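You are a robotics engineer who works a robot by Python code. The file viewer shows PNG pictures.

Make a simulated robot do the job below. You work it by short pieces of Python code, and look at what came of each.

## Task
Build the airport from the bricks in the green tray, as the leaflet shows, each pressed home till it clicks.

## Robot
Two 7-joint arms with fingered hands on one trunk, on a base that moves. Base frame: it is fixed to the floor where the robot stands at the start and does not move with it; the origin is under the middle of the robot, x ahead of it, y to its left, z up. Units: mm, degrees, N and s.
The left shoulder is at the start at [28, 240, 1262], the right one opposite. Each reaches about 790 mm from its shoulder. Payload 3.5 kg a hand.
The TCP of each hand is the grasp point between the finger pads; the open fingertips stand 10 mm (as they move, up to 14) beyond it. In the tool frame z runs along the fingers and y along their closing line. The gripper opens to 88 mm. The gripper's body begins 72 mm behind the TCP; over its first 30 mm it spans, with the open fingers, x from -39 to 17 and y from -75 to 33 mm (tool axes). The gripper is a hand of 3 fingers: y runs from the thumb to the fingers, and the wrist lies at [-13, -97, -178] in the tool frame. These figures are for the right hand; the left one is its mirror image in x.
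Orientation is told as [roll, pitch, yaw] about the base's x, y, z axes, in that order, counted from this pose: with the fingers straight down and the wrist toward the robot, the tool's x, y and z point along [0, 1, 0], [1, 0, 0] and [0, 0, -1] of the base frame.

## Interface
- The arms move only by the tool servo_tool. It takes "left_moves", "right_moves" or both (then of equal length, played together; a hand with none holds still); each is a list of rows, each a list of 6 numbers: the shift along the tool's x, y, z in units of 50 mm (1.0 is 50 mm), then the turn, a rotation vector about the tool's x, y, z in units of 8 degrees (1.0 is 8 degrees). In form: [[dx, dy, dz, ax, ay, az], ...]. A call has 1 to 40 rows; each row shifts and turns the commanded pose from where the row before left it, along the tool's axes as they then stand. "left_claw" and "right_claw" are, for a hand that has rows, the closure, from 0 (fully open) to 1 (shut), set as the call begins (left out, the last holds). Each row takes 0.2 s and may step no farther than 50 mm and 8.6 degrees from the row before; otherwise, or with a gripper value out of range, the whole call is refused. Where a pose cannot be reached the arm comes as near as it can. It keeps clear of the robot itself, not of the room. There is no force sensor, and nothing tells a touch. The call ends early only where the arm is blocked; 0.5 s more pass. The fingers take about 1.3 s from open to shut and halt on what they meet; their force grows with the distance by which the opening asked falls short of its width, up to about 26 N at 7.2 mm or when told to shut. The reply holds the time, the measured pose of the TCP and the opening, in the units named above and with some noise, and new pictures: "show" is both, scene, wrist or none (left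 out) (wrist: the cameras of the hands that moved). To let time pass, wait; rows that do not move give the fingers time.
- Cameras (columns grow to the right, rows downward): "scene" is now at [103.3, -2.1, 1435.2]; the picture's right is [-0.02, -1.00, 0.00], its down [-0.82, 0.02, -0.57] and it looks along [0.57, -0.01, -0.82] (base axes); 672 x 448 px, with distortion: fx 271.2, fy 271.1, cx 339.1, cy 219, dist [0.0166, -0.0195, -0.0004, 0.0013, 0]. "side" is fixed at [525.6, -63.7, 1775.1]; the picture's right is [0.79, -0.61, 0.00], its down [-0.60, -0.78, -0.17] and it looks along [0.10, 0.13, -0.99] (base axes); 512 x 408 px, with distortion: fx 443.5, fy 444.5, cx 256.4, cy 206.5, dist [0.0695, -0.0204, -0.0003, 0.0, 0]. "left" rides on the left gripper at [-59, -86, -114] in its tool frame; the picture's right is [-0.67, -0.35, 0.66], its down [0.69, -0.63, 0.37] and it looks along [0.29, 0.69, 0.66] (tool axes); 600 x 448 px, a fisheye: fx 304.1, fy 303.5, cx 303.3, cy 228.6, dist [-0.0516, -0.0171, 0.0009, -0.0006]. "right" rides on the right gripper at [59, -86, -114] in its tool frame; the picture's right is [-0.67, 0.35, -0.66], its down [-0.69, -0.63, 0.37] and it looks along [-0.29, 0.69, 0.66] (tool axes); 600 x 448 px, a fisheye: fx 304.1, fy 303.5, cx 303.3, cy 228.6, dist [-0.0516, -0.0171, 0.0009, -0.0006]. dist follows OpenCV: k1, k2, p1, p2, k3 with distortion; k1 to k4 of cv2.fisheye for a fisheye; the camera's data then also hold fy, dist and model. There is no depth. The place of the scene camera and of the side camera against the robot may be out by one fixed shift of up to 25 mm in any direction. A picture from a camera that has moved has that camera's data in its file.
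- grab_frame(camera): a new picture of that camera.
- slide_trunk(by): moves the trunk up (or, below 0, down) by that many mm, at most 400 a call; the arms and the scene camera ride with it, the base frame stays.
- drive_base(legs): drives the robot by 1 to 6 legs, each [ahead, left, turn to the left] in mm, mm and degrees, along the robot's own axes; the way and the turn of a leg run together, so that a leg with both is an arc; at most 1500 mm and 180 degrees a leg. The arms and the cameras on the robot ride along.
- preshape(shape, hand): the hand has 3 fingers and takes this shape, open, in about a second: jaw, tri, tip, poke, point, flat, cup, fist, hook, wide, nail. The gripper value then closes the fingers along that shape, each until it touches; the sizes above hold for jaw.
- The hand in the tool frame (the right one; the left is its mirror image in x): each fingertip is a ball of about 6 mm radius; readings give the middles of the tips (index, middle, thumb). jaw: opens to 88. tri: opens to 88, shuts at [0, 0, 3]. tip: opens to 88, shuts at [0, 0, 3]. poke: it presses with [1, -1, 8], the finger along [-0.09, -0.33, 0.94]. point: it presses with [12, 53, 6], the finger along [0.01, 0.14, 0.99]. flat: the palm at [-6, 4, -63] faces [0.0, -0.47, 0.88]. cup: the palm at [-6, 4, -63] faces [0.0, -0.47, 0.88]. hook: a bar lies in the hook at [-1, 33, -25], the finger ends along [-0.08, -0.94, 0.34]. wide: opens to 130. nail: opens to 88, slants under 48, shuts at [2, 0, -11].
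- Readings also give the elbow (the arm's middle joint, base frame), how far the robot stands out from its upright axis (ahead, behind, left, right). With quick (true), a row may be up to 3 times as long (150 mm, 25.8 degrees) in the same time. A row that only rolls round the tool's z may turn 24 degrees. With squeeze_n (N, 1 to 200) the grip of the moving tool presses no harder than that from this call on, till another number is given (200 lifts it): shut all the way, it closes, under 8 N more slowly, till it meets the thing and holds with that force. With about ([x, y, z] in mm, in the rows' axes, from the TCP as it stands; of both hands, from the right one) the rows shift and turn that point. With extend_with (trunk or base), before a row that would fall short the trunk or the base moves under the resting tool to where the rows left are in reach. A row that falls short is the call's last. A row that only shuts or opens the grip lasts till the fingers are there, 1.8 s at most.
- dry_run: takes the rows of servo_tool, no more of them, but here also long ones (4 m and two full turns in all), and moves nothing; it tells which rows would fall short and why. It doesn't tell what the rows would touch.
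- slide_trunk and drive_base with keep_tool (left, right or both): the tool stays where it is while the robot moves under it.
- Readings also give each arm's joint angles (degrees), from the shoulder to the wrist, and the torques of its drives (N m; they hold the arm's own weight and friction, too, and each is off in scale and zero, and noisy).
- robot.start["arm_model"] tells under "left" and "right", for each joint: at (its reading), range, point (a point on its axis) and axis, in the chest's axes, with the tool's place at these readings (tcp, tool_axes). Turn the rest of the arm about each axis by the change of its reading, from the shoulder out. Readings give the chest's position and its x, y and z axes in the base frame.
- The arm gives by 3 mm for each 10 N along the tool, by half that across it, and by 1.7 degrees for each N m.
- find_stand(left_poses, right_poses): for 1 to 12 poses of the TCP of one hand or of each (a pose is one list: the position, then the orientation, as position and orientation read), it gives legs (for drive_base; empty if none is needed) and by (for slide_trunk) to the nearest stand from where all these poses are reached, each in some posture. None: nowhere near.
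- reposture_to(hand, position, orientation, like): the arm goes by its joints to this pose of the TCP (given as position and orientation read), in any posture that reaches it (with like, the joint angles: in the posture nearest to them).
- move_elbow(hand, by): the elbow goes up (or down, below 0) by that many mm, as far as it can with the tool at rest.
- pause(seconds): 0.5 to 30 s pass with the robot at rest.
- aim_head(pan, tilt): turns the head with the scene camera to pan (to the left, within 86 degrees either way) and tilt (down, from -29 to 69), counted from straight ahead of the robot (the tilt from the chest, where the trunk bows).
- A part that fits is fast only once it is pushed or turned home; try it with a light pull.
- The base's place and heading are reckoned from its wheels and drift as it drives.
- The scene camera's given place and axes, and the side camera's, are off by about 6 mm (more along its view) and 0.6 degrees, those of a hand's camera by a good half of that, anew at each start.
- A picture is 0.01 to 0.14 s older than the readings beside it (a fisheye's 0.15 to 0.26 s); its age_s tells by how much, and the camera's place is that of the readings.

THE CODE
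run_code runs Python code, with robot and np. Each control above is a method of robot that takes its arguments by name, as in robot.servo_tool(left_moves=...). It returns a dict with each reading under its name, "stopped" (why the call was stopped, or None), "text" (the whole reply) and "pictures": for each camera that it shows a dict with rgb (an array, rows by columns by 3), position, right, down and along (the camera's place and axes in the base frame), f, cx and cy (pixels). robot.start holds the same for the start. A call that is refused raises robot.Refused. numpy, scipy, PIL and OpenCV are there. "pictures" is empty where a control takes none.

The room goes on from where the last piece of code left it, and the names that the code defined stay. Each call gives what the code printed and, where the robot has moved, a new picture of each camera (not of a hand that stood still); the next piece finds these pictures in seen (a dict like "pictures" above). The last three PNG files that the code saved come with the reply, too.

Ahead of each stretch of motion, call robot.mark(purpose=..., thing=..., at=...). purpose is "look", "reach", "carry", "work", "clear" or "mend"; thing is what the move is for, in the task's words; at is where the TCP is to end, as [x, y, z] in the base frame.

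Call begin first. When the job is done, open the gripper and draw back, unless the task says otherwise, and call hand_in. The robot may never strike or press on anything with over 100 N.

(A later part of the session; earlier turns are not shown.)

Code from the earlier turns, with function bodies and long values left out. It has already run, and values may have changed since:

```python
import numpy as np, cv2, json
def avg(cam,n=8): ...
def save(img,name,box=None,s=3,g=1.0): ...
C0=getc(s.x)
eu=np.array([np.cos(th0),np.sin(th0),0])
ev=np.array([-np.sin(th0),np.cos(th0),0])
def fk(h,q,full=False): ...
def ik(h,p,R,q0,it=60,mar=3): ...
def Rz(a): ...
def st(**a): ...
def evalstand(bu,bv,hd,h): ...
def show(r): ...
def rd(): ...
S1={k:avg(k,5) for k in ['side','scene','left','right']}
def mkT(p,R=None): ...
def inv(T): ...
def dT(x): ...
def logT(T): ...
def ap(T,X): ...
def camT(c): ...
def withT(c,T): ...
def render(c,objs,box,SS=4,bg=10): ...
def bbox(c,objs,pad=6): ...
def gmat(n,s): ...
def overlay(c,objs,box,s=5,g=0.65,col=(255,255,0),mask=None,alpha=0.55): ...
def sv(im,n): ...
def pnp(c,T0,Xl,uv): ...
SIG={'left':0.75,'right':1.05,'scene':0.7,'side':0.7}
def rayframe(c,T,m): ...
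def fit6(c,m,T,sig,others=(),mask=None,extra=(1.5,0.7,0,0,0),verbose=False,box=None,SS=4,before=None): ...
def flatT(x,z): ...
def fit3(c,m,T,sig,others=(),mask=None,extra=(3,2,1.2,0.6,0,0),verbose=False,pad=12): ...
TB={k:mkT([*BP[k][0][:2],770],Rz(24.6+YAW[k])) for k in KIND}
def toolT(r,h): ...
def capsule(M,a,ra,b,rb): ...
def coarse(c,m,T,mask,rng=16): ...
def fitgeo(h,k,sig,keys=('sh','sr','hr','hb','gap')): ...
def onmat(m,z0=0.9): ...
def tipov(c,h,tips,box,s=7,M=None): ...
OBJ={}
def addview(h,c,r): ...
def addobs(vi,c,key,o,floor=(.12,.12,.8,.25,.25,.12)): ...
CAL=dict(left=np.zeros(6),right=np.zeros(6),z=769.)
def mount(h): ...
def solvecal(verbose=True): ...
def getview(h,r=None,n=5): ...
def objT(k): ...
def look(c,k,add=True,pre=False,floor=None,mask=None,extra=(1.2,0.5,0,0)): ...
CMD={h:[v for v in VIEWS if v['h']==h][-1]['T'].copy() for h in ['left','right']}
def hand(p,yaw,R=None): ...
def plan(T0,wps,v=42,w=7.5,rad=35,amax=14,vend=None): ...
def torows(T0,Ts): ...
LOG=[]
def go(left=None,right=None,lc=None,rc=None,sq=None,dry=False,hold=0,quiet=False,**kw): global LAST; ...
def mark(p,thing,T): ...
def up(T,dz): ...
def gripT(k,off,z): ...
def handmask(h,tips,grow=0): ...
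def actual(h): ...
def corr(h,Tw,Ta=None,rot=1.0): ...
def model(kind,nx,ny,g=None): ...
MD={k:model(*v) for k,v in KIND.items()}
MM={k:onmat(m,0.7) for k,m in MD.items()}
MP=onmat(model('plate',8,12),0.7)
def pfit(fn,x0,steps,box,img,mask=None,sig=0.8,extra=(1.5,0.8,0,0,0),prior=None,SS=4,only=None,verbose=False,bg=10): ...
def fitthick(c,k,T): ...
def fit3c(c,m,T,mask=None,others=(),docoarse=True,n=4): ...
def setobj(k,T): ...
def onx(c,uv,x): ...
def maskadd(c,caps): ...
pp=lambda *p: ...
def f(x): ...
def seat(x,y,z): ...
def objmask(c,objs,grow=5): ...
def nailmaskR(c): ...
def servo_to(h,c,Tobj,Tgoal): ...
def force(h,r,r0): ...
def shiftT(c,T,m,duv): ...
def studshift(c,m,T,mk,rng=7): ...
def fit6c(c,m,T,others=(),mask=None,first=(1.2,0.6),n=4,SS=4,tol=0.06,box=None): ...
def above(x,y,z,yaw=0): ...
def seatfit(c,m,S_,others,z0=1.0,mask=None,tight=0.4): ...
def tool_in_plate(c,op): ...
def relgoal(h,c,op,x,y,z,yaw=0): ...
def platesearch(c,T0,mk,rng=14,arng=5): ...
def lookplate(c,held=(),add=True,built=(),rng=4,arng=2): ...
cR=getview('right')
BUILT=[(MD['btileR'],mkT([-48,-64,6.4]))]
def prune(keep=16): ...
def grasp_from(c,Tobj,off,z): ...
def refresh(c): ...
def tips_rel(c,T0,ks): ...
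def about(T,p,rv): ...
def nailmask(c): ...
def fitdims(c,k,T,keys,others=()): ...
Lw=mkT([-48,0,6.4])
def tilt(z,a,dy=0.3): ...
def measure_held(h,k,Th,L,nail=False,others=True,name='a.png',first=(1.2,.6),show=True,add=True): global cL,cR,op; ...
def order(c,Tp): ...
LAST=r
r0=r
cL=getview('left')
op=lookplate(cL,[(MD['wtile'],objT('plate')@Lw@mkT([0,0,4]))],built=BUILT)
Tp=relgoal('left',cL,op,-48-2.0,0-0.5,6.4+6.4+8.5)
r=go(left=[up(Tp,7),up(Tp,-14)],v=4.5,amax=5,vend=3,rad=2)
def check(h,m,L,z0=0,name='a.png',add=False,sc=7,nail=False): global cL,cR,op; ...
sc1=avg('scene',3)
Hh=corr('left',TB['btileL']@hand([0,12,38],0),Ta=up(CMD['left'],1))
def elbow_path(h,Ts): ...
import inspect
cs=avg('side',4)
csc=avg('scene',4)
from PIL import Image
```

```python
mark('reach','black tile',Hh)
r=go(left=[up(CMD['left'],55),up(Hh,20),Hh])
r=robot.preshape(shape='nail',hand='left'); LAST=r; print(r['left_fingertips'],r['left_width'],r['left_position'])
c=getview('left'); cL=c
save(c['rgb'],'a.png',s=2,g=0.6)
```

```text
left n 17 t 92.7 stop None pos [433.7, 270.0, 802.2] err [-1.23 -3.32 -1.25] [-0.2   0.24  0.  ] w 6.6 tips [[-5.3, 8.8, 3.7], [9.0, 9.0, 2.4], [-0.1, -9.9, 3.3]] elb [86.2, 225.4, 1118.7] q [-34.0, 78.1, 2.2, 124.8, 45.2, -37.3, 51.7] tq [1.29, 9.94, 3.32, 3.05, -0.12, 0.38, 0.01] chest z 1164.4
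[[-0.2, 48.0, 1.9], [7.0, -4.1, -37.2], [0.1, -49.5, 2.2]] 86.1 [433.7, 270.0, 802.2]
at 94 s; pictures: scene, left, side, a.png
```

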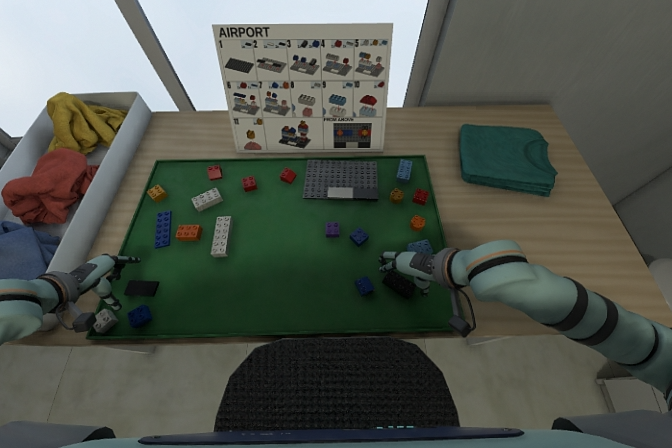

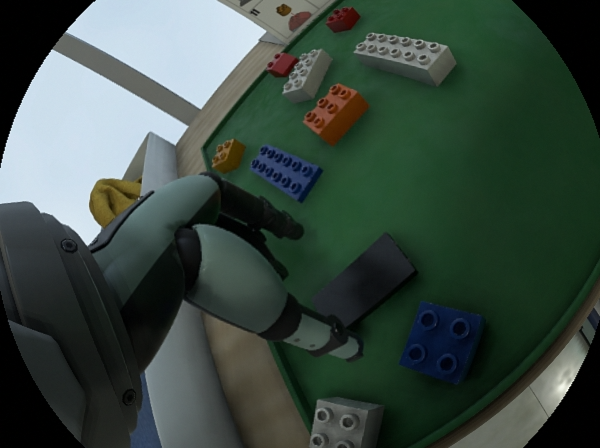

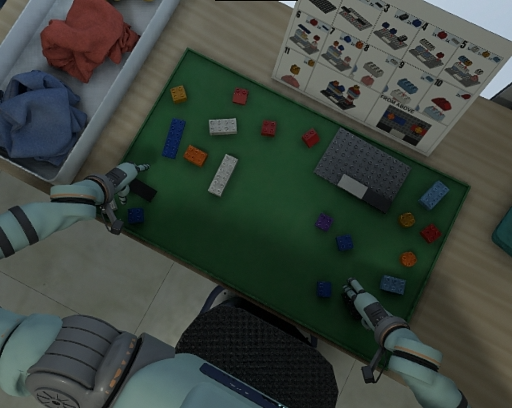

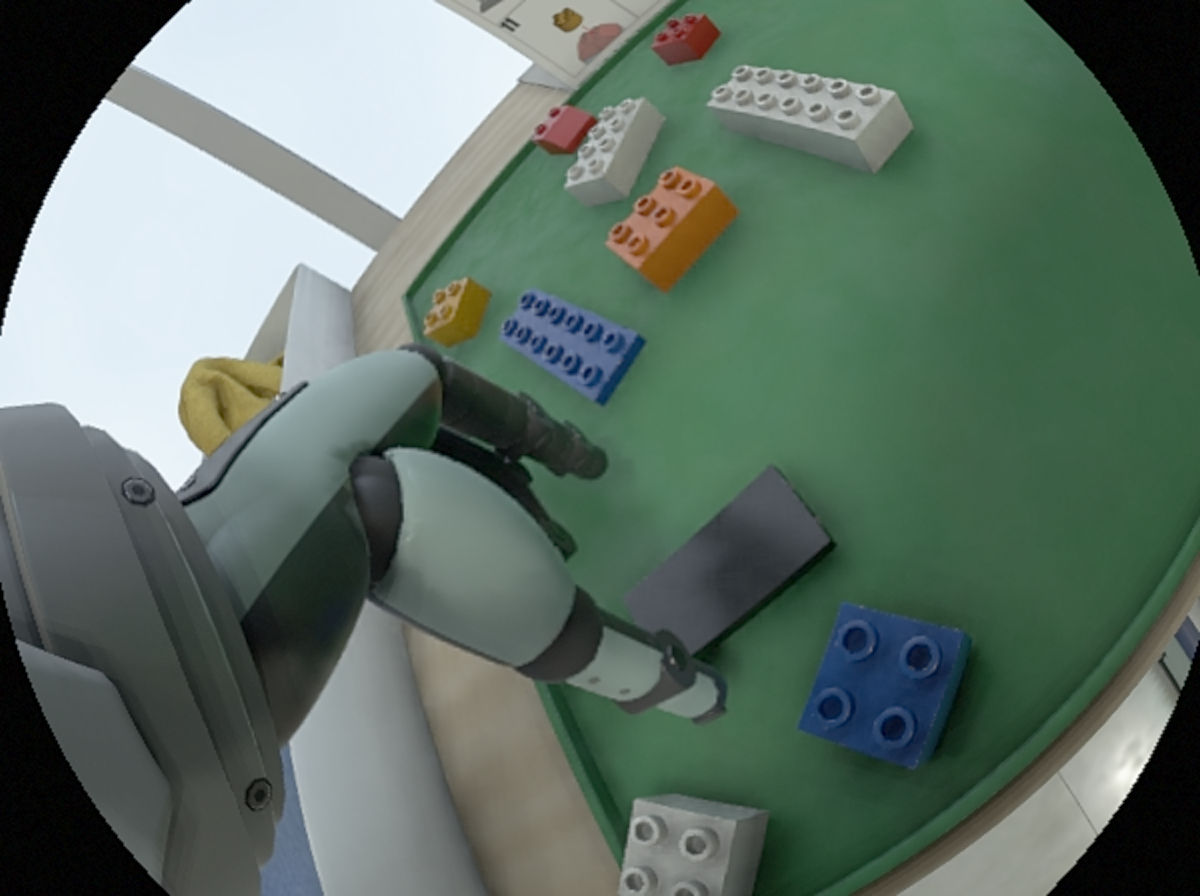

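```python
c=cL
res={}
for k in ['btileL','blueL','w22','blueplate','yel22','or23','w26','w24']:
    try: res[k]=look(c,k)
    except Exception as e: print(k,e)
solvecal(); c=refresh(c); cL=c
sv(overlay(c,[(MM[k],objT(k)) for k in res],[180,20,520,448],3,alpha=.4),'a.png')
for k in res: print(k,OBJ[k], ap(inv(objT('btileL')),objT(k)[:3,3]))
print(logT(inv(objT('btileL'))@c['tool']@inv(hand([0,0,0],0))))
```

```text
left btileL [436.12 261.69 764.17   0.9   -0.11  21.6 ] rms 2.2
  left blueL [389.67 217.71 766.39   0.05   0.52 -32.21] rms 3.4
  left w22 [353.44 277.94 766.77   0.24   0.33 -16.89] rms 4.2
  left blueplate [568.87 319.11 764.62   0.53   0.02 -51.78] rms 4.2
  left yel22 [644.32 400.16 763.62   0.96  -0.08 -19.86] rms 4.1
  left or23 [583.01 248.84 765.44   0.1   -0.3   25.04] rms 3.9
  left w26 [606.33 171.85 765.57  -0.01   0.02 -62.11] rms 3.8
  left w24 [675.09 267.63 766.26   0.37  -0.23  56.77] rms 4.9
cost 192.1 n 918 L [-1.11 -0.5  -2.31 -0.55  0.48  0.04] R [-1.73 -1.05  3.99 -0.35 -0.17  0.02] z 766.06 tip [-0.66 -0.11 -0.26  0.15 -1.3   0.45]
 sd [0.81 0.52 0.93 0.07 0.06 0.06 0.79 0.53 0.87 0.07 0.06 0.07 1.19]
 mounts [ -59.26  -86.91 -116.43] [  59.74  -83.17 -110.62]
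btileL [435.59 260.85  21.23] [0. 0. 0.]
blueL [389.96 218.04 -32.39] [-58.03 -23.38   0.  ]
w22 [353.6  278.66 -17.07] [-69.97  46.29   0.  ]
blueplate [567.39 317.8  -51.99] [143.47   5.36   0.  ]
yel22 [639.8  395.74 -20.59] [239.19  51.79   0.  ]
or23 [582.55 248.59  25.01] [132.55 -64.64   0.  ]
w26 [606.28 171.83 -62.38] [ 126.87 -144.79    0.  ]
w24 [676.56 267.66  56.23] [227.09 -80.91   0.  ]
[ 2.65  9.38 36.49 -0.15  0.2   0.4 ]
at 94 s; pictures: a.png
```

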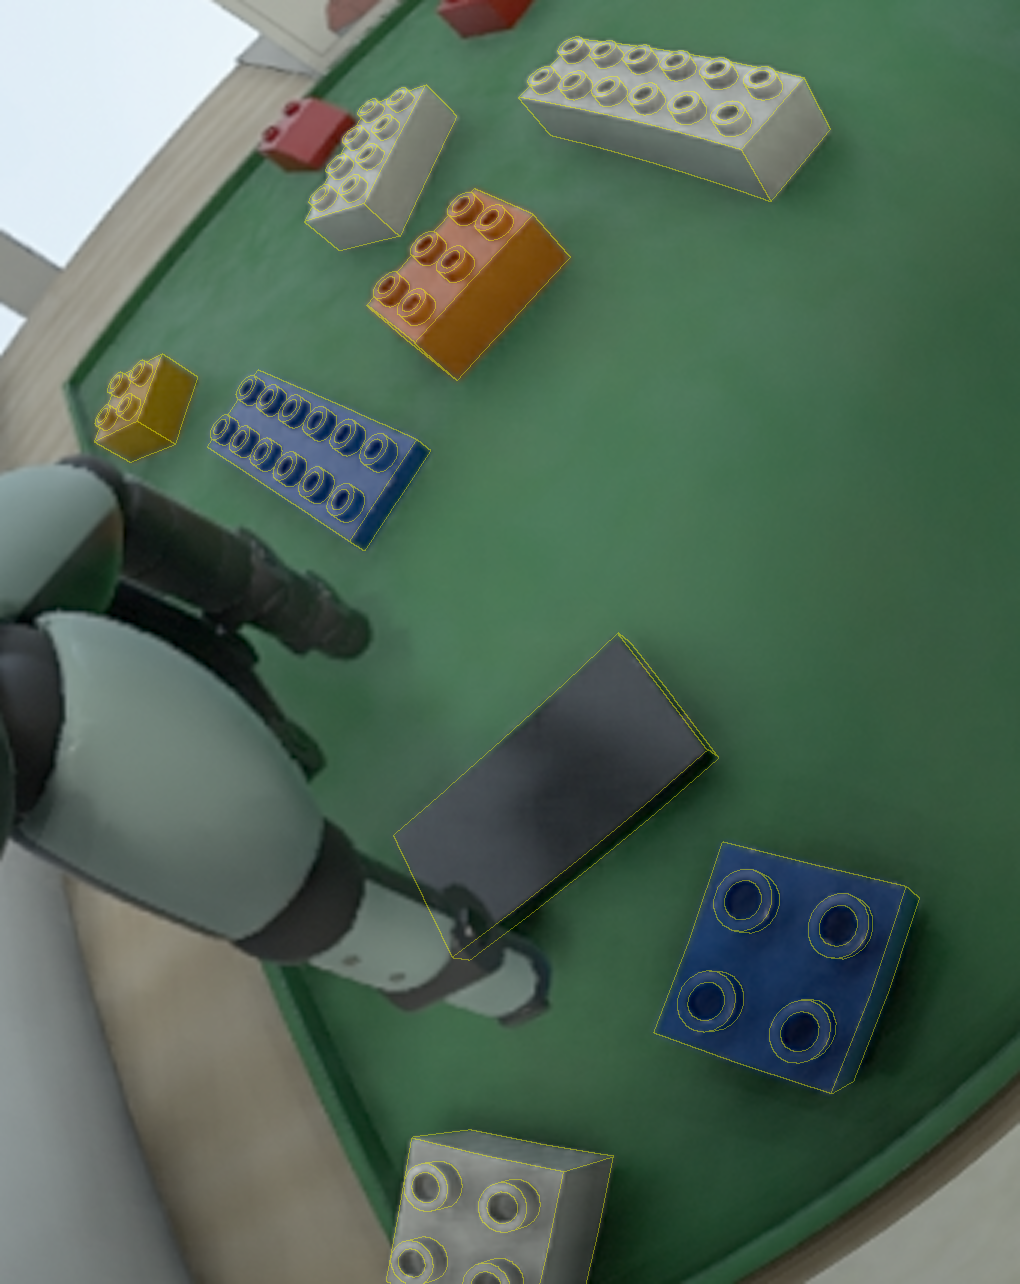

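```python
G=grasp_from(cL,objT('btileL'),(0,11.5),-5.6); r0=LAST
mark('reach','black tile',G)
r=go(left=[up(G,30),G],lc=0.555,v=8,amax=4)
print(force('left',r,r0))
c=getview('left'); nailmask(c); cL=c
o=fit3c(c,MM['btileL'],objT('btileL'),docoarse=False); print(logT(o['T']),o['rms'])
print('tips in tile',ap(inv(o['T'])@c['tool'],LAST['left_fingertips']))
sv(overlay(c,[(MM['btileL'],o['T'])],[200,150,460,400],4,alpha=.3),'a.png')
```

```text
left n 7 t 95.4 stop None pos [430.3, 270.8, 762.8] err [-1.39 -3.54  1.45] [-0.2  -0.18 -0.1 ] w 40.6 tips [[-0.2, 26.0, -10.6], [7.7, -2.8, -39.4], [0.2, -26.5, -11.3]] elb [85.6, 220.9, 1083.6] q [-28.8, 72.6, -5.4, 119.1, 40.8, -34.0, 47.1] tq [1.16, 10.7, 3.22, 3.5, -0.17, 0.32, 0.01] chest z 1164.4
[ 2.21  0.03 -2.75]
[433.92 258.73 766.06   0.     0.    21.62] 2.8433581920488886
tips in tile [[ 27.25  12.47   6.9 ]
 [ -1.63  20.67  35.54]
 [-25.25  13.33   7.33]]
at 95 s; pictures: scene, left, side, a.png
```

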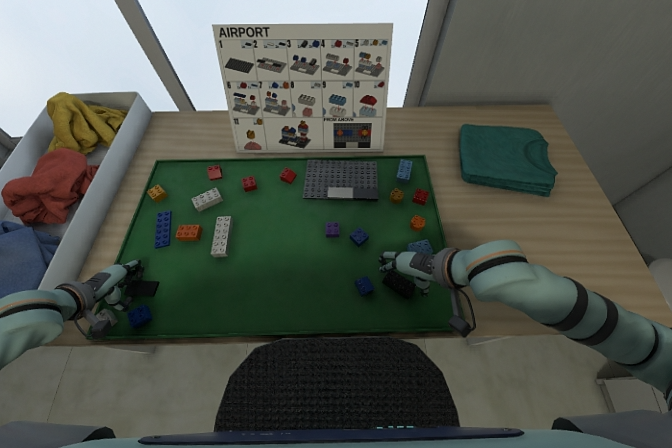

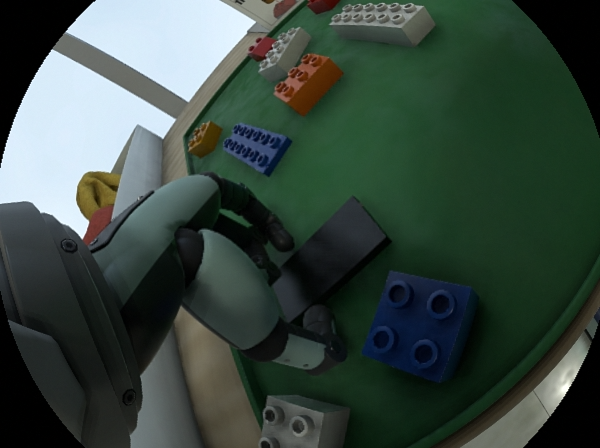

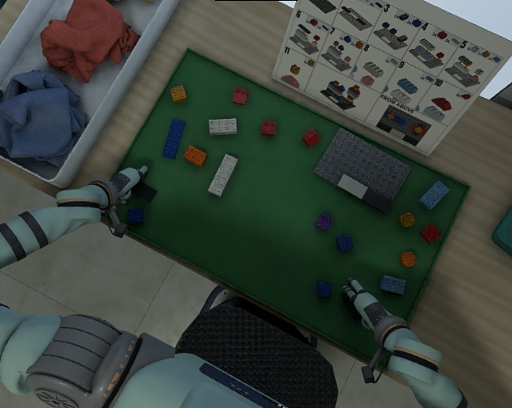

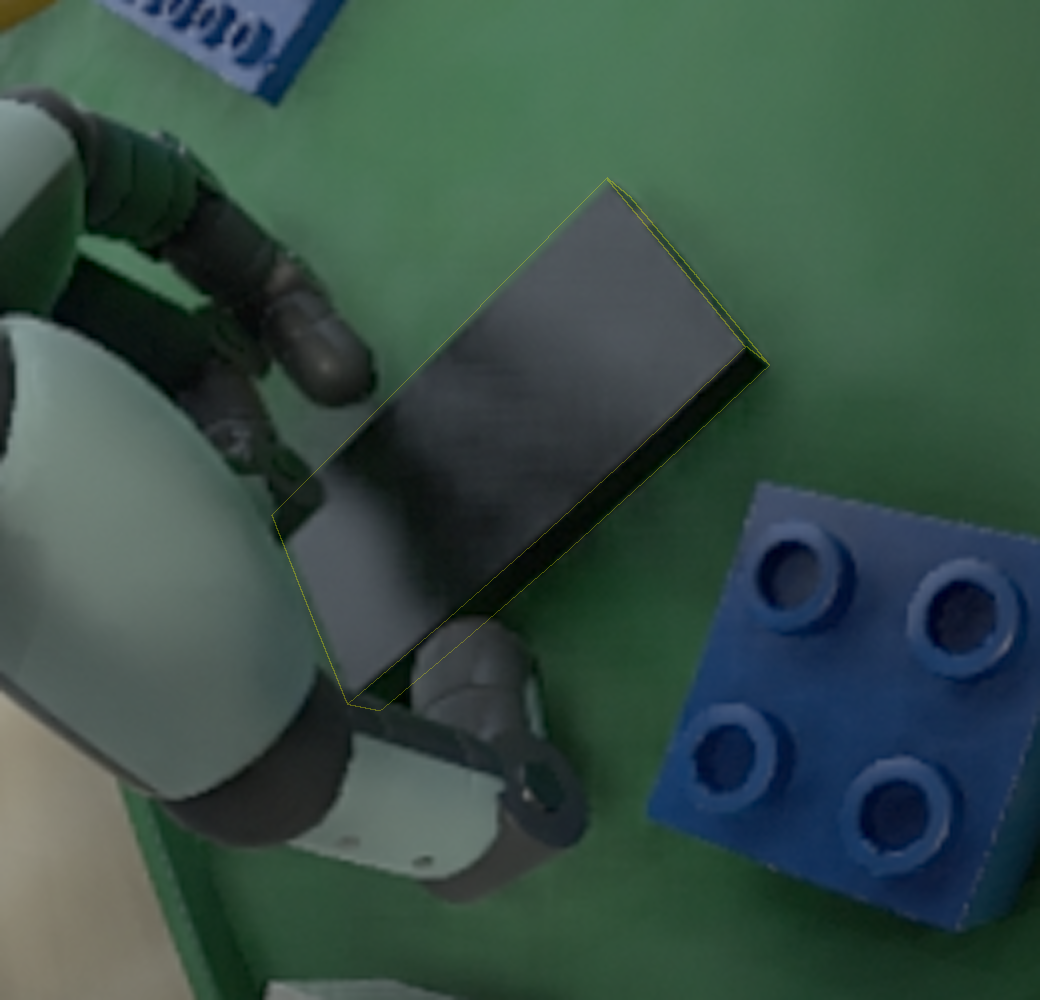

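```python
for i,(h,T,r) in enumerate(LOG):
    tp=np.array(r[h+'_fingertips'])
    print(i,h,r['time_s'],'cmd',T[:3,3].round(1),'pos',r[h+'_position'],'w',r[h+'_width'],'tips',tp[0],tp[2],'tq',r[h+'_joint torques'][:4])
```

```text
0 left 11.3 cmd [700.2 176.3 811.5] pos [700.1, 175.2, 811.2] w 47.2 tips [-5.2 29.5  3.5] [ -0.6 -29.2   3. ] tq [9.06, 9.08, 3.63, 4.83]
1 right 11.3 cmd [ 800.7 -171.   811.5] pos [799.0, -172.6, 813.5] w 47.5 tips [ 4.2 29.3  3.6] [ -0.2 -29.7   2.9] tq [9.77, 2.49, 0.37, 4.42]
2 right 12.7 cmd [ 801.6 -171.2  773.9] pos [802.4, -171.2, 776.2] w 47.5 tips [ 4.2 29.3  3.6] [ -0.2 -29.7   2.9] tq [9.7, 1.94, 0.15, 5.04]
3 right 13.1 cmd [ 801.6 -171.2  772. ] pos [802.4, -171.5, 775.8] w 47.4 tips [ 4.2 29.3  3.6] [ -0.2 -29.7   2.9] tq [7.33, 1.91, -0.46, 3.4]
4 right 13.8 cmd [ 801.6 -171.2  772. ] pos [802.3, -171.5, 776.0] w 33.9 tips [ 5.8 20.7  3.7] [ -0.1 -25.4   3.4] tq [7.02, 2.16, -0.55, 2.98]
5 right 14.7 cmd [ 801.6 -171.2  773.3] pos [799.4, -170.4, 778.7] w 9.2 tips [4.9 5.9 4.8] [ -0.1 -16.2   3.8] tq [6.06, 2.83, -0.52, 2.38]
6 right 15.8 cmd [ 795.5 -176.3  804.7] pos [793.5, -177.5, 808.3] w 13.8 tips [ 4.1 11.4  2.9] [  0.7 -13.3   1.9] tq [9.64, 2.34, 0.26, 4.4]
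7 right 18.0 cmd [ 798.7 -182.1  783.6] pos [796.4, -183.6, 786.0] w 42.7 tips [  0.1  28.2 -11.3] [ -0.2 -26.8 -11.4] tq [8.83, 2.05, 0.0, 5.07]
8 right 19.5 cmd [ 783.3 -185.3  758.5] pos [783.4, -186.7, 762.3] w 41.8 tips [  0.5  26.6 -11.1] [  0.5 -26.3 -10.8] tq [6.87, 2.05, -0.34, 4.02]
9 right 20.2 cmd [ 783.3 -185.3  758.5] pos [783.3, -186.9, 761.8] w 31.6 tips [  1.6  20.2 -10.9] [  1.  -21.7 -10.9] tq [7.29, 1.72, -0.31, 4.21]
10 right 21.9 cmd [ 783.3 -185.3  794.5] pos [782.4, -187.1, 796.6] w 0.0 tips [  4.4   3.4 -10.4] [  1.4  -9.4 -12.5] tq [8.25, 2.22, 0.08, 4.43]
11 right 26.0 cmd [864.9 -65.4 785.6] pos [863.6, -66.5, 788.3] w 0.0 tips [  4.4   3.4 -10.4] [  2.3  -5.  -11.8] tq [11.42, 0.46, 0.61, 4.92]
12 right 27.1 cmd [866.9 -65.1 777.6] pos [866.0, -65.7, 780.7] w 0.0 tips [  4.4   3.4 -10.4] [  2.3  -5.  -11.8] tq [11.17, 0.17, 0.48, 4.96]
13 right 28.1 cmd [866.9 -65.1 770.1] pos [865.2, -64.3, 772.7] w 0.0 tips [  4.1   0.8 -12.1] [  1.1  -5.1 -13.6] tq [8.11, 0.25, -0.2, 2.56]
14 right 29.2 cmd [866.9 -65.1 771.6] pos [865.2, -66.5, 775.1] w 34.7 tips [  1.7  22.3 -11.5] [  1.2 -23.6 -12.1] tq [9.67, 0.25, 0.27, 3.18]
15 right 30.5 cmd [860.2 -80.1 796.5] pos [859.8, -82.2, 799.2] w 33.9 tips [  1.7  22.3 -11.5] [  1.7 -23.7 -11.5] tq [10.74, 0.61, 0.87, 4.68]
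16 right 32.9 cmd [860.9 -81.1 794.8] pos [859.7, -82.3, 798.3] w 52.3 tips [ 4.1 29.6  3. ] [ -0.5 -32.4   2.6] tq [11.18, 0.37, 0.77, 4.54]
17 right 34.2 cmd [860.9 -81.1 783.3] pos [860.1, -82.0, 788.7] w 19.3 tips [ 4.3 16.9  4.1] [  0.5 -16.1   3.2] tq [8.09, 0.48, -0.17, 2.58]
18 right 35.8 cmd [860.9 -81.1 785.3] pos [859.4, -82.1, 789.3] w 29.7 tips [ 4.7 23.   3.1] [ -0.4 -21.7   1.5] tq [9.72, 0.13, 0.35, 3.62]
19 right 36.7 cmd [860.9 -81.1 794.8] pos [859.4, -82.7, 795.7] w 35.2 tips [ 5.1 23.3  3.1] [ -0.3 -24.8   1.5] tq [11.41, 0.11, 0.81, 4.23]
20 right 38.6 cmd [860.9 -81.1 794.8] pos [859.5, -82.7, 795.5] w 0.0 tips [5.3 3.3 3. ] [ 0.2 -5.8  2.5] tq [11.09, 0.48, 0.75, 4.46]
21 right 40.3 cmd [854.7 -92.  779.4] pos [854.0, -93.2, 782.9] w 0.0 tips [  3.2 -18.8  -9.1] [ -0.7  21.1 -10.3] tq [9.22, 0.04, 0.14, 3.69]
22 right 41.4 cmd [854.7 -92.  797.4] pos [851.7, -93.5, 800.1] w 0.0 tips [  2.5 -15.5  -5.3] [-0.1 19.6 -8.3] tq [11.18, -0.04, 0.63, 4.53]
23 right 47.0 cmd [854.7 -92.  797.4] pos [851.6, -93.4, 800.1] w 1.6 tips [ 4.1 -3.8 -2.3] [-2.4 15.6 -9.4] tq [10.77, 0.42, 0.69, 4.54]
24 right 48.8 cmd [854.7 -92.  797.4] pos [851.6, -93.4, 800.1] w 39.3 tips [ 5.1 25.8  3.2] [  0.4 -26.5   3.2] tq [10.72, 0.45, 0.7, 4.42]
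25 right 50.5 cmd [854.7 -92.  797.4] pos [851.6, -93.4, 800.1] w 6.8 tips [5. 8. 4.] [ 0.2 -6.   0.8] tq [10.92, 0.39, 0.77, 4.56]
26 right 51.8 cmd [850.4 -93.8 779.6] pos [850.8, -93.7, 786.4] w 7.9 tips [4.7 8.8 3.6] [  0.1 -10.9   1.7] tq [3.48, 0.31, -1.58, -0.05]
27 right 52.6 cmd [850.4 -93.8 774.6] pos [850.6, -92.7, 785.8] w 8.0 tips [4.7 8.8 3.6] [ -0.3 -11.3   2.6] tq [-0.42, 0.29, -2.79, -2.63]
28 right 57.1 cmd [850.4 -93.8 771.1] pos [850.7, -92.8, 785.4] w 8.1 tips [4.7 8.8 3.6] [ -0.4 -12.2   3.2] tq [-3.32, 1.17, -3.57, -4.45]
29 right 58.9 cmd [850.4 -93.8 810.6] pos [849.9, -94.0, 812.9] w 7.0 tips [5.2 9.2 4.3] [ -0.3 -11.5   2.2] tq [10.99, -0.12, 0.68, 4.36]
30 left 62.0 cmd [697.7 177.1 776.9] pos [695.9, 174.2, 777.6] w 39.3 tips [-4.6 26.2  2.7] [ -0.2 -25.4   1.7] tq [9.12, 8.52, 3.53, 4.94]
31 right 62.0 cmd [ 662.3 -239.1  812.4] pos [661.0, -241.4, 814.9] w 80.4 tips [ 5.3 45.   3.9] [  0.4 -47.9   2.2] tq [4.45, 3.56, 0.81, 4.3]
32 left 63.4 cmd [697.7 177.8 767.6] pos [696.0, 175.8, 775.6] w 34.4 tips [-4.7 21.6  2.9] [  0.1 -24.4   1.7] tq [3.08, 7.32, -0.25, 0.21]
33 left 64.5 cmd [697.6 177.7 765.7] pos [696.6, 173.1, 776.1] w 34.9 tips [-4.7 21.6  2.9] [  0.1 -24.4   1.7] tq [1.97, 6.68, -0.49, -1.36]
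34 left 65.4 cmd [697.6 177.7 765.7] pos [697.6, 174.8, 777.1] w 20.7 tips [-5.3 14.8  3.6] [  0.2 -20.    1.3] tq [0.29, 5.85, -1.49, -1.55]
35 left 66.8 cmd [697.6 177.7 774.7] pos [696.4, 174.2, 777.6] w 39.4 tips [-4.6 25.1  3.5] [  0.5 -27.2   3.3] tq [7.24, 7.54, 2.68, 3.68]
36 left 67.8 cmd [698.7 169.6 802.3] pos [697.1, 167.7, 803.2] w 39.1 tips [-4.6 25.1  3.5] [  0.5 -27.2   3.3] tq [9.69, 7.53, 3.6, 4.49]
37 left 71.3 cmd [700.4 169.2 760.5] pos [698.4, 166.3, 762.7] w 38.6 tips [ -1.1  25.  -10.7] [  0.4 -25.7 -11. ] tq [8.66, 7.12, 3.21, 5.11]
38 left 71.9 cmd [701.4 169.8 758.3] pos [698.6, 166.9, 761.9] w 39.0 tips [ -1.1  25.  -10.7] [  0.4 -25.7 -11. ] tq [7.93, 6.64, 2.58, 3.96]
39 left 72.6 cmd [701.4 169.8 758.3] pos [699.0, 167.2, 761.6] w 31.4 tips [ -1.7  20.8 -10.6] [ -1.2 -21.1 -11.9] tq [7.44, 7.1, 2.38, 3.99]
40 left 74.3 cmd [701.4 169.8 794.3] pos [699.6, 168.1, 794.6] w 24.7 tips [ -1.8  17.2 -10.7] [ -1.  -20.8 -12.6] tq [9.32, 7.44, 3.53, 4.77]
41 left 78.2 cmd [830.2 -30.7 780.9] pos [827.2, -30.7, 781.8] w 24.7 tips [ -1.5  18.2 -10.5] [ -1.6 -20.5  -9.9] tq [11.76, -0.18, 2.38, 6.11]
42 left 79.4 cmd [830.6 -30.6 772. ] pos [827.6, -32.0, 773.2] w 25.3 tips [-2.3 19.5 -9.8] [ -1.6 -20.5  -9.9] tq [11.75, -0.92, 2.28, 5.66]
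43 left 80.3 cmd [832.6 -31.4 772.1] pos [830.6, -32.9, 774.4] w 25.3 tips [-2.3 19.5 -9.8] [ -1.6 -20.5  -9.9] tq [11.64, 0.07, 2.2, 5.4]
44 left 81.1 cmd [832.6 -31.4 773.1] pos [830.6, -33.1, 774.0] w 35.4 tips [ -1.6  24.4 -11.4] [ -0.4 -24.4 -11.5] tq [12.19, -0.98, 2.28, 5.79]
45 left 81.8 cmd [832.6 -31.4 773.9] pos [830.6, -33.0, 774.5] w 46.1 tips [ -1.1  29.2 -10.9] [  0.  -30.1 -11.1] tq [12.25, -0.49, 2.5, 6.04]
46 left 83.0 cmd [831.5 -32.1 805.3] pos [829.3, -34.7, 808.0] w 46.1 tips [ -1.1  29.2 -10.9] [ -0.6 -29.6 -11.2] tq [12.04, -1.12, 2.62, 5.79]
47 left 86.2 cmd [831.5 -32.1 805.3] pos [829.3, -34.7, 807.7] w 6.3 tips [-4.6  8.1  2.8] [-0.4 -5.8  1.4] tq [12.04, -0.55, 2.58, 5.82]
48 left 88.3 cmd [828.9 -31.2 771.6] pos [829.4, -33.0, 786.5] w 7.4 tips [-4.6  9.1  2.8] [  0.5 -11.    3.5] tq [-1.38, 1.84, -2.23, -4.15]
49 left 92.7 cmd [434.9 273.3 803.4] pos [433.7, 270.0, 802.2] w 6.6 tips [-5.3  8.8  3.7] [-0.1 -9.9  3.3] tq [1.29, 9.94, 3.32, 3.05]
50 left 95.4 cmd [431.7 274.3 761.4] pos [430.3, 270.8, 762.8] w 40.6 tips [ -0.2  26.  -10.6] [  0.2 -26.5 -11.3] tq [1.16, 10.7, 3.22, 3.5]
at 95 s; pictures: none, as the robot has not moved
```

```python
r0=LAST
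G=up(CMD['left'],-3.0); G[:3,3]+=Rz(21.3)@np.array([-0.7,-0.5,0])
r=go(left=[G]); print(force('left',r,r0))
mark('work','black tile',G)
r=go(left=[G],lc=0.70,sq=5)
c=getview('left'); nailmask(c); cL=c
save(c['rgb'],'a.png',[200,150,460,400],4,0.6)
```

```text
left n 1 t 95.7 stop None pos [430.9, 271.2, 760.7] err [-0.32 -2.42  2.35] [-0.16 -0.28  0.1 ] w 40.7 tips [[-2.2, 26.0, -10.9], [7.7, -2.8, -39.4], [0.9, -25.4, -12.3]] elb [85.6, 220.9, 1083.6] q [-28.6, 72.4, -5.6, 118.8, 40.7, -33.7, 46.8] tq [0.1, 9.7, 1.96, 2.45, 0.04, 0.04, -0.09] chest z 1164.5
[-0.79  0.12  5.61]
left n 1 t 96.4 stop None pos [430.3, 273.2, 760.9] err [-0.92 -0.42  2.55] [-0.16 -0.28  0.1 ] w 31.8 tips [[-1.1, 19.9, -11.1], [7.7, -2.8, -39.4], [-1.4, -21.8, -12.3]] elb [88.9, 217.3, 1084.9] q [-28.6, 72.4, -5.6, 118.8, 40.7, -33.7, 46.8] tq [-0.24, 10.58, 1.97, 2.54, 0.04, 0.02, -0.07] chest z 1164.4
at 96 s; pictures: scene, left, side, a.png
```

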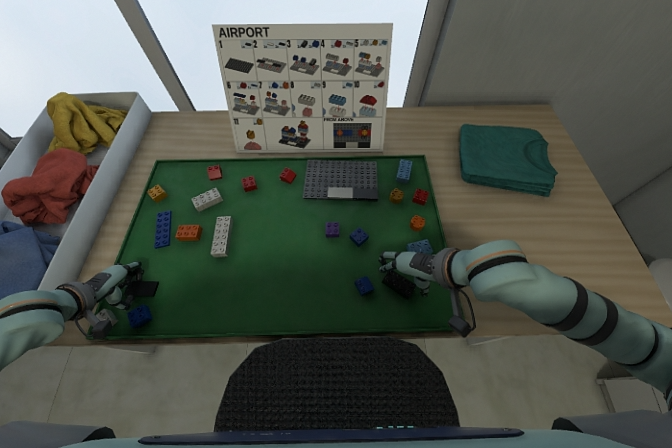

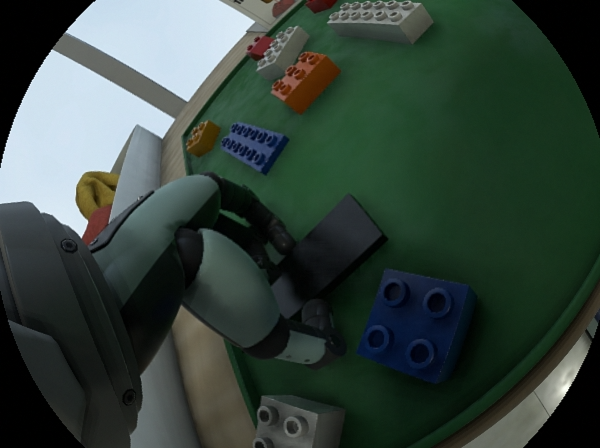

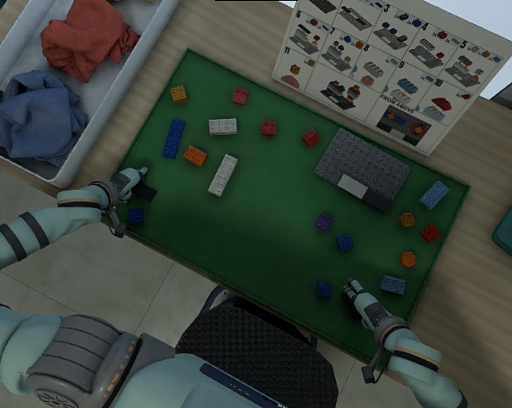

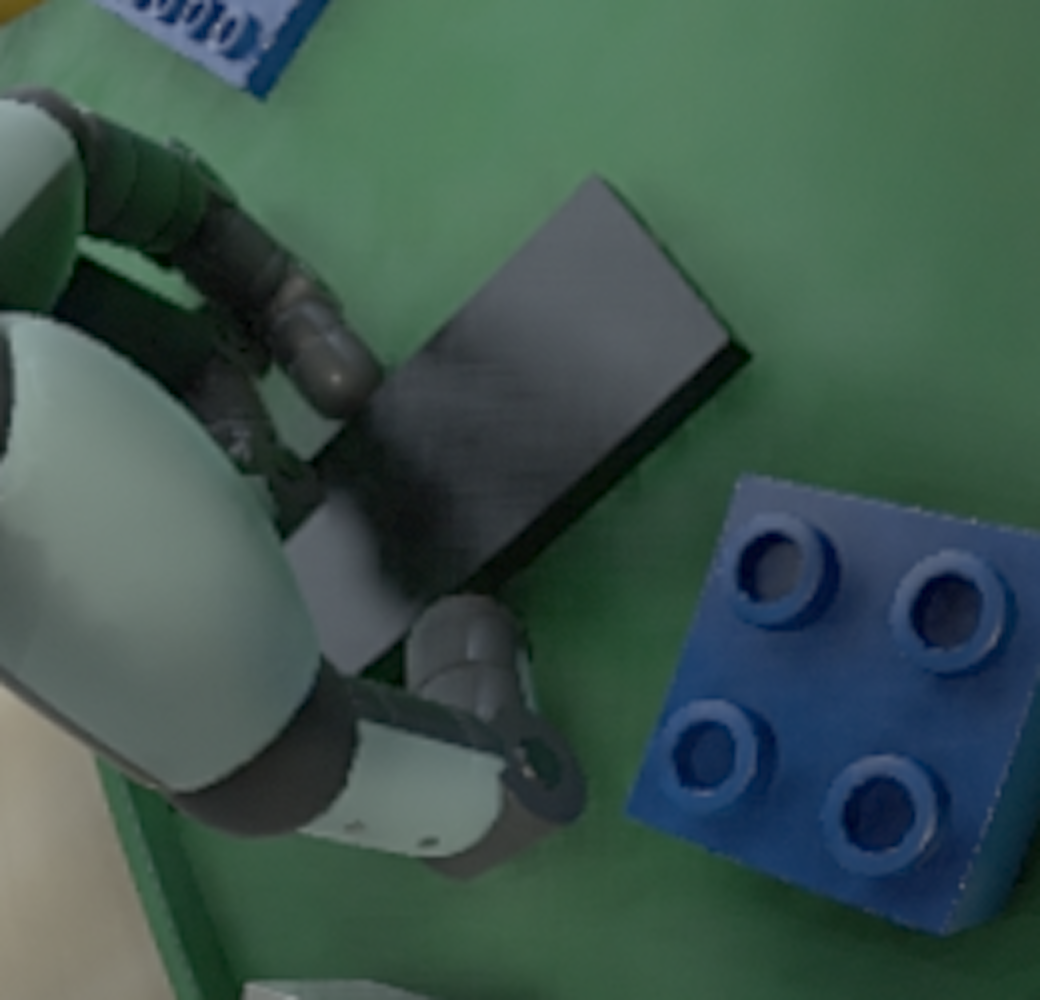

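```python
o=fit3c(cL,MM['btileL'],objT('btileL'),docoarse=False); Th0=inv(cL['tool'])@o['T']
G=up(CMD['left'],42); mark('carry','black tile',G)
r=go(left=[G],v=8,amax=8)
c=getview('left'); nailmask(c); cL=c
ot=fit6c(c,MD['btileL'],c['tool']@Th0@dT([0,0,0,0,-5,0]),first=(2.5,1.5,.7)); print(logT(ot['T']),ot['rms'],ot['sd'])
Th=inv(c['tool'])@ot['T']; print('rel to grip',logT(inv(Th0)@Th)); print('tips in tile',ap(inv(Th),LAST['left_fingertips']))
sv(overlay(c,[(MD['btileL'],ot['T'])],[200,150,460,400],4,alpha=.3),'a.png')
```

```text
left n 6 t 98.1 stop None pos [431.2, 272.7, 799.7] err [-0.02 -0.92 -0.65] [-0.2  -0.18  0.  ] w 25.6 tips [[-1.9, 17.2, -10.7], [8.3, -3.2, -40.9], [-1.0, -21.3, -12.4]] elb [84.6, 223.6, 1121.8] q [-35.3, 78.0, 2.6, 124.1, 44.6, -35.0, 50.2] tq [1.25, 10.19, 3.28, 2.67, -0.16, 0.45, -0.04] chest z 1164.4
[434.47 260.37 803.46   2.94  -6.51  17.4 ] 1.5533382317428648 [0.06 0.05 0.34 0.28 0.26 0.12]
rel to grip [-1.26  0.22 -1.67  1.68 -6.95 -3.98]
tips in tile [[ 18.3   11.71   4.62]
 [  0.84  21.67  36.69]
 [-19.73  10.24  10.75]]
at 98 s; pictures: scene, left, side, a.png
```

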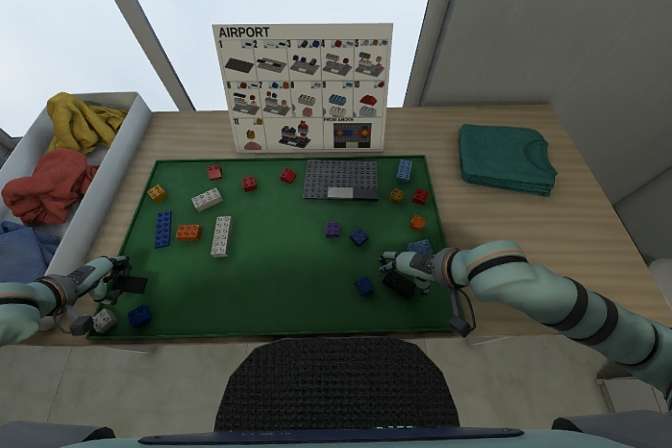

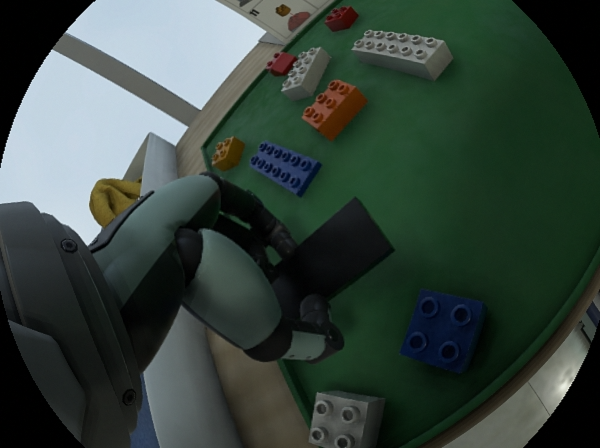

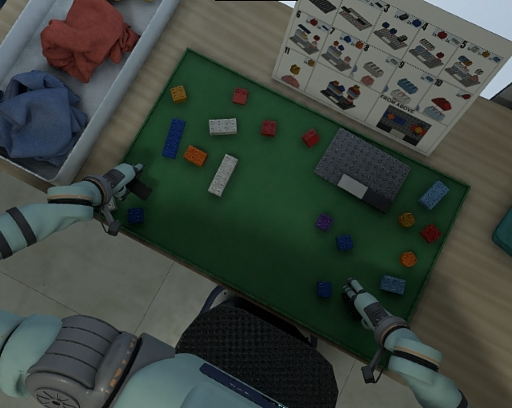

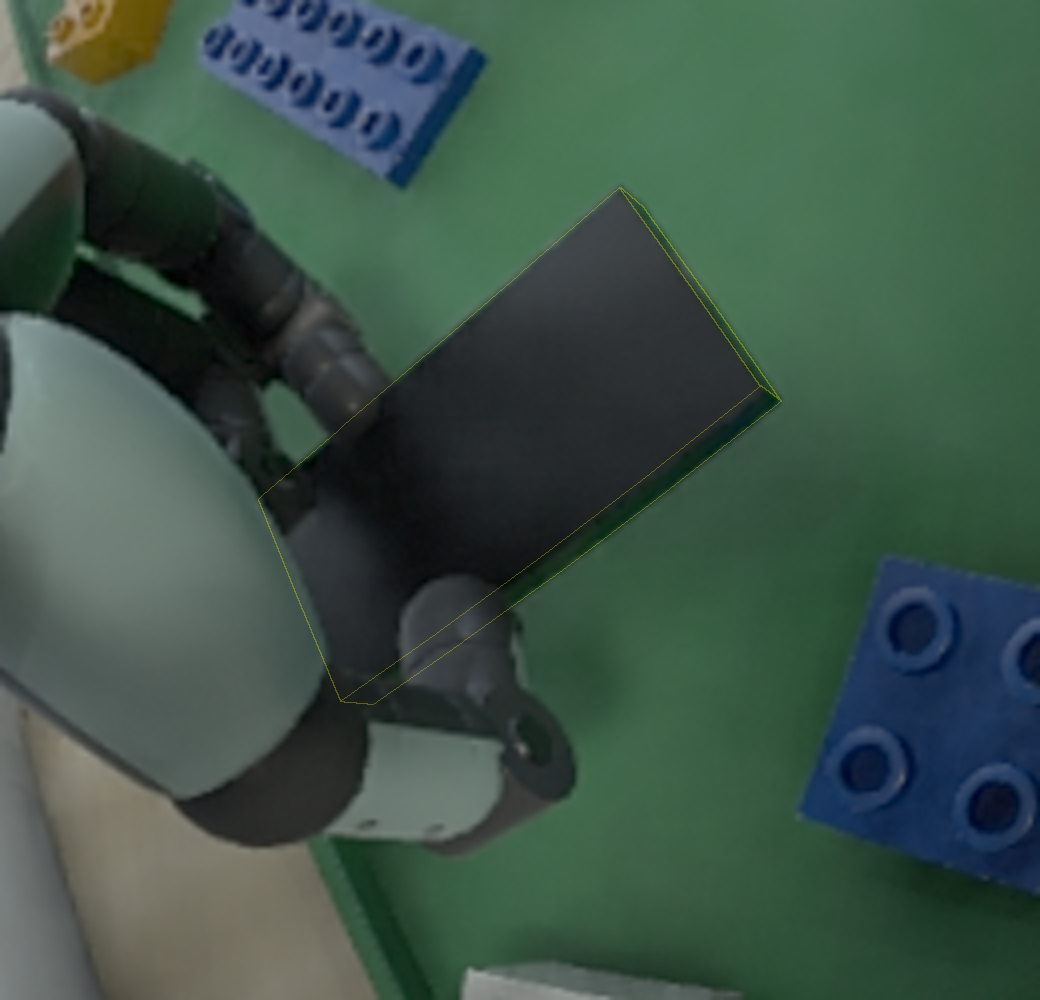

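```python
L=mkT([-48,64,6.4])
G=objT('plate')@L@tilt(13,-7)@inv(Th); G[:3,3]+=[2.5,1.5,-1.0]
mark('carry','black tile',G)
A=up(CMD['left'],18); A[:3,3]+=(G[:3,3]-CMD['left'][:3,3])*[.1,.1,0]
B=up(G,36); B[:3,3]-=(G[:3,3]-CMD['left'][:3,3])*[.06,.06,0]
r=go(left=[A,B,G],v=36,amax=10,vend=6)
c,To,S_=measure_held('left','btileL',Th,L,nail=True)
```

```text
left n 18 t 102.7 stop None pos [803.7, 40.8, 781.8] err [-0.68 -1.63  1.38] [ 0.17 -0.23  0.15] w 26.5 tips [[-1.4, 19.5, -10.5], [8.8, -3.4, -40.1], [-1.2, -20.3, -12.1]] elb [441.0, 132.3, 936.4] q [42.3, 20.1, -43.0, 88.5, 35.7, -88.4, 80.7] tq [11.15, 2.19, 2.66, 6.11, -0.25, 0.26, -0.03] chest z 1165.0
 plate search [0.5 0.5 0. ] [873.36 -13.06 766.73   0.11  -0.05  21.17] rms 5.35
 held rel seat [ 36.22  10.87 -29.76   0.05 -27.94   2.22] sd [0.35 0.32 2.26 3.25 2.67 1.18] rms 13.26
 by earlier hold [ 2.06 -0.99 12.77 -0.08 -7.23  0.06]
at 103 s; pictures: scene, left, side, a.png
```

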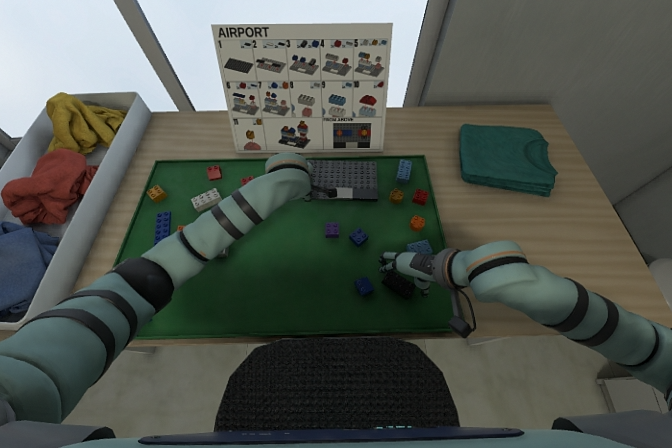

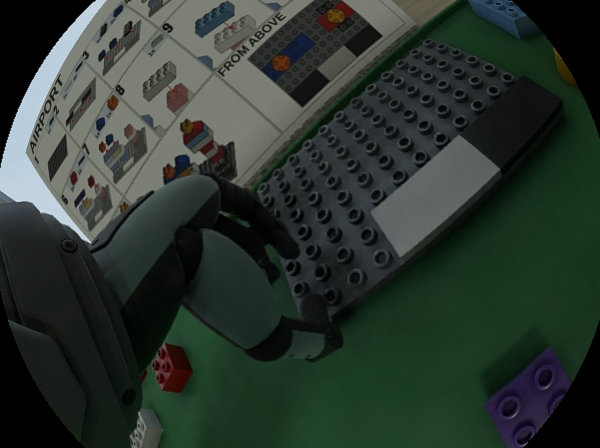

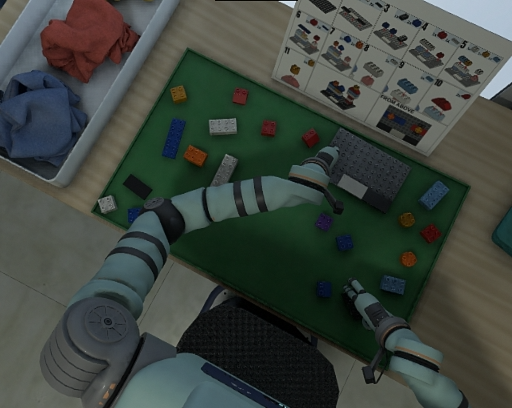

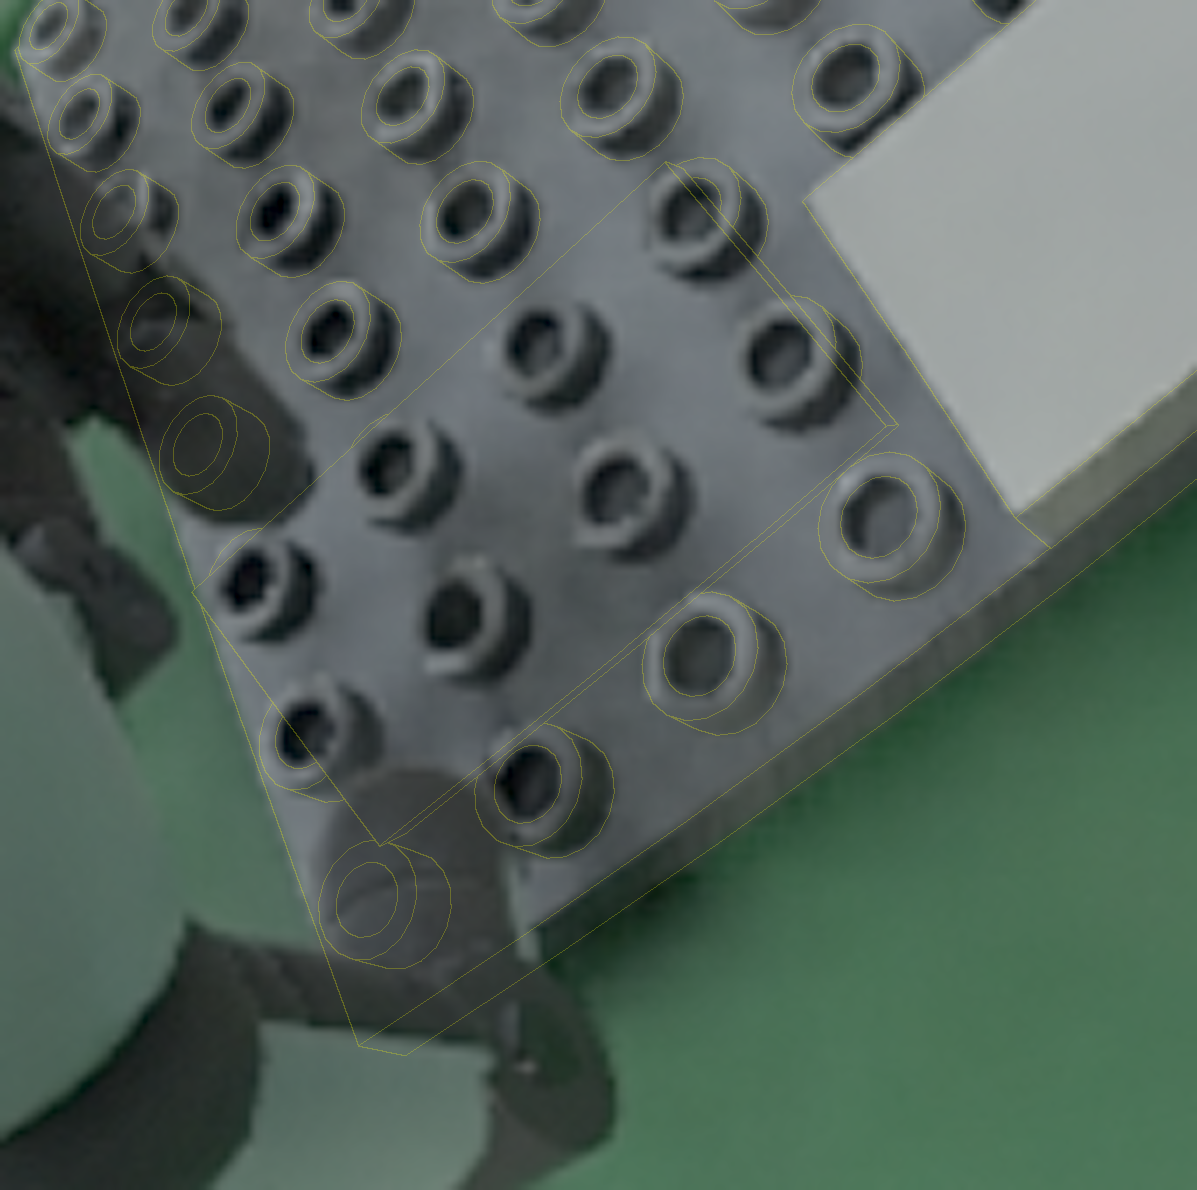

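```python
cs=avg('side',8); print(SIG)
save(cs['rgb'],'a.png',[85,150,185,240],10,0.6)
import types
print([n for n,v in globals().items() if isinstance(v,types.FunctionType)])
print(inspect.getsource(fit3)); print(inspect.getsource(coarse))
```

```text
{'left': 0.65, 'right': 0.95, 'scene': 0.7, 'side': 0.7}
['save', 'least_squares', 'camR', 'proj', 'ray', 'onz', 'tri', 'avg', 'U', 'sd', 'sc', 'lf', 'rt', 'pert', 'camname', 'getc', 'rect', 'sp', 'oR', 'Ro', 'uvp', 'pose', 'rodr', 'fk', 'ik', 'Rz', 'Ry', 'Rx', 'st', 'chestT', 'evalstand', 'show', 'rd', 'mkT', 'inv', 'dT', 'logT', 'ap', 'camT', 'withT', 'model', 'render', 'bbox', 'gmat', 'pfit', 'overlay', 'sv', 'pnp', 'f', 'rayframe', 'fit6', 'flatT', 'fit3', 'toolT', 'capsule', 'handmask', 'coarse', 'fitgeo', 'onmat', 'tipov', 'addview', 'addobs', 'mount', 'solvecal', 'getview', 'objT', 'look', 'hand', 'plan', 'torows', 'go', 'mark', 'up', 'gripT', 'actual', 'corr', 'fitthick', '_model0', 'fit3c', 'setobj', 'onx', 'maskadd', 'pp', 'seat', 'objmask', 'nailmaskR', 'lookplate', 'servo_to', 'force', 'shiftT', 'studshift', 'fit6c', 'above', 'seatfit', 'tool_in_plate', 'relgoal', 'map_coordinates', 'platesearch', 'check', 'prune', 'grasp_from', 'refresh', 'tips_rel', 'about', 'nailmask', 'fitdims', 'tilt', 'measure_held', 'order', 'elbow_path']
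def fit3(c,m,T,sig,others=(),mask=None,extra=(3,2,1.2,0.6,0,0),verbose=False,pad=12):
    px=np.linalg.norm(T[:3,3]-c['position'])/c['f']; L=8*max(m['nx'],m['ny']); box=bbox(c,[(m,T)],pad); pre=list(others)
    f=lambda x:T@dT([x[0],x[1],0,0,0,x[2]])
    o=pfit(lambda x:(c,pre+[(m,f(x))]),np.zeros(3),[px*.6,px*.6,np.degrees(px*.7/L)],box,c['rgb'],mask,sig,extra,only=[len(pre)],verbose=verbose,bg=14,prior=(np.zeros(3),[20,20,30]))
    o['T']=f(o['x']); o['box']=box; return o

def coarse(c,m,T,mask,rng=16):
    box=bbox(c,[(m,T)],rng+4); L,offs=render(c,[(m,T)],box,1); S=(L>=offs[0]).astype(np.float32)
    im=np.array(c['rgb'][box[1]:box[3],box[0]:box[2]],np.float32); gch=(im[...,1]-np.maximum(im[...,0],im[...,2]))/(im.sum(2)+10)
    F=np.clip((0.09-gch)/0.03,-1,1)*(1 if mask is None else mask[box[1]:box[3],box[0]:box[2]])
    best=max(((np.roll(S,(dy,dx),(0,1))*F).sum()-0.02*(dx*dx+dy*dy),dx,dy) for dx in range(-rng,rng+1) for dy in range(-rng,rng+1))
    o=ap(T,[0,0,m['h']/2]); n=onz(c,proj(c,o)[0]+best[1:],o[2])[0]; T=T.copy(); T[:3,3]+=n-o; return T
at 103 s; pictures: a.png
```

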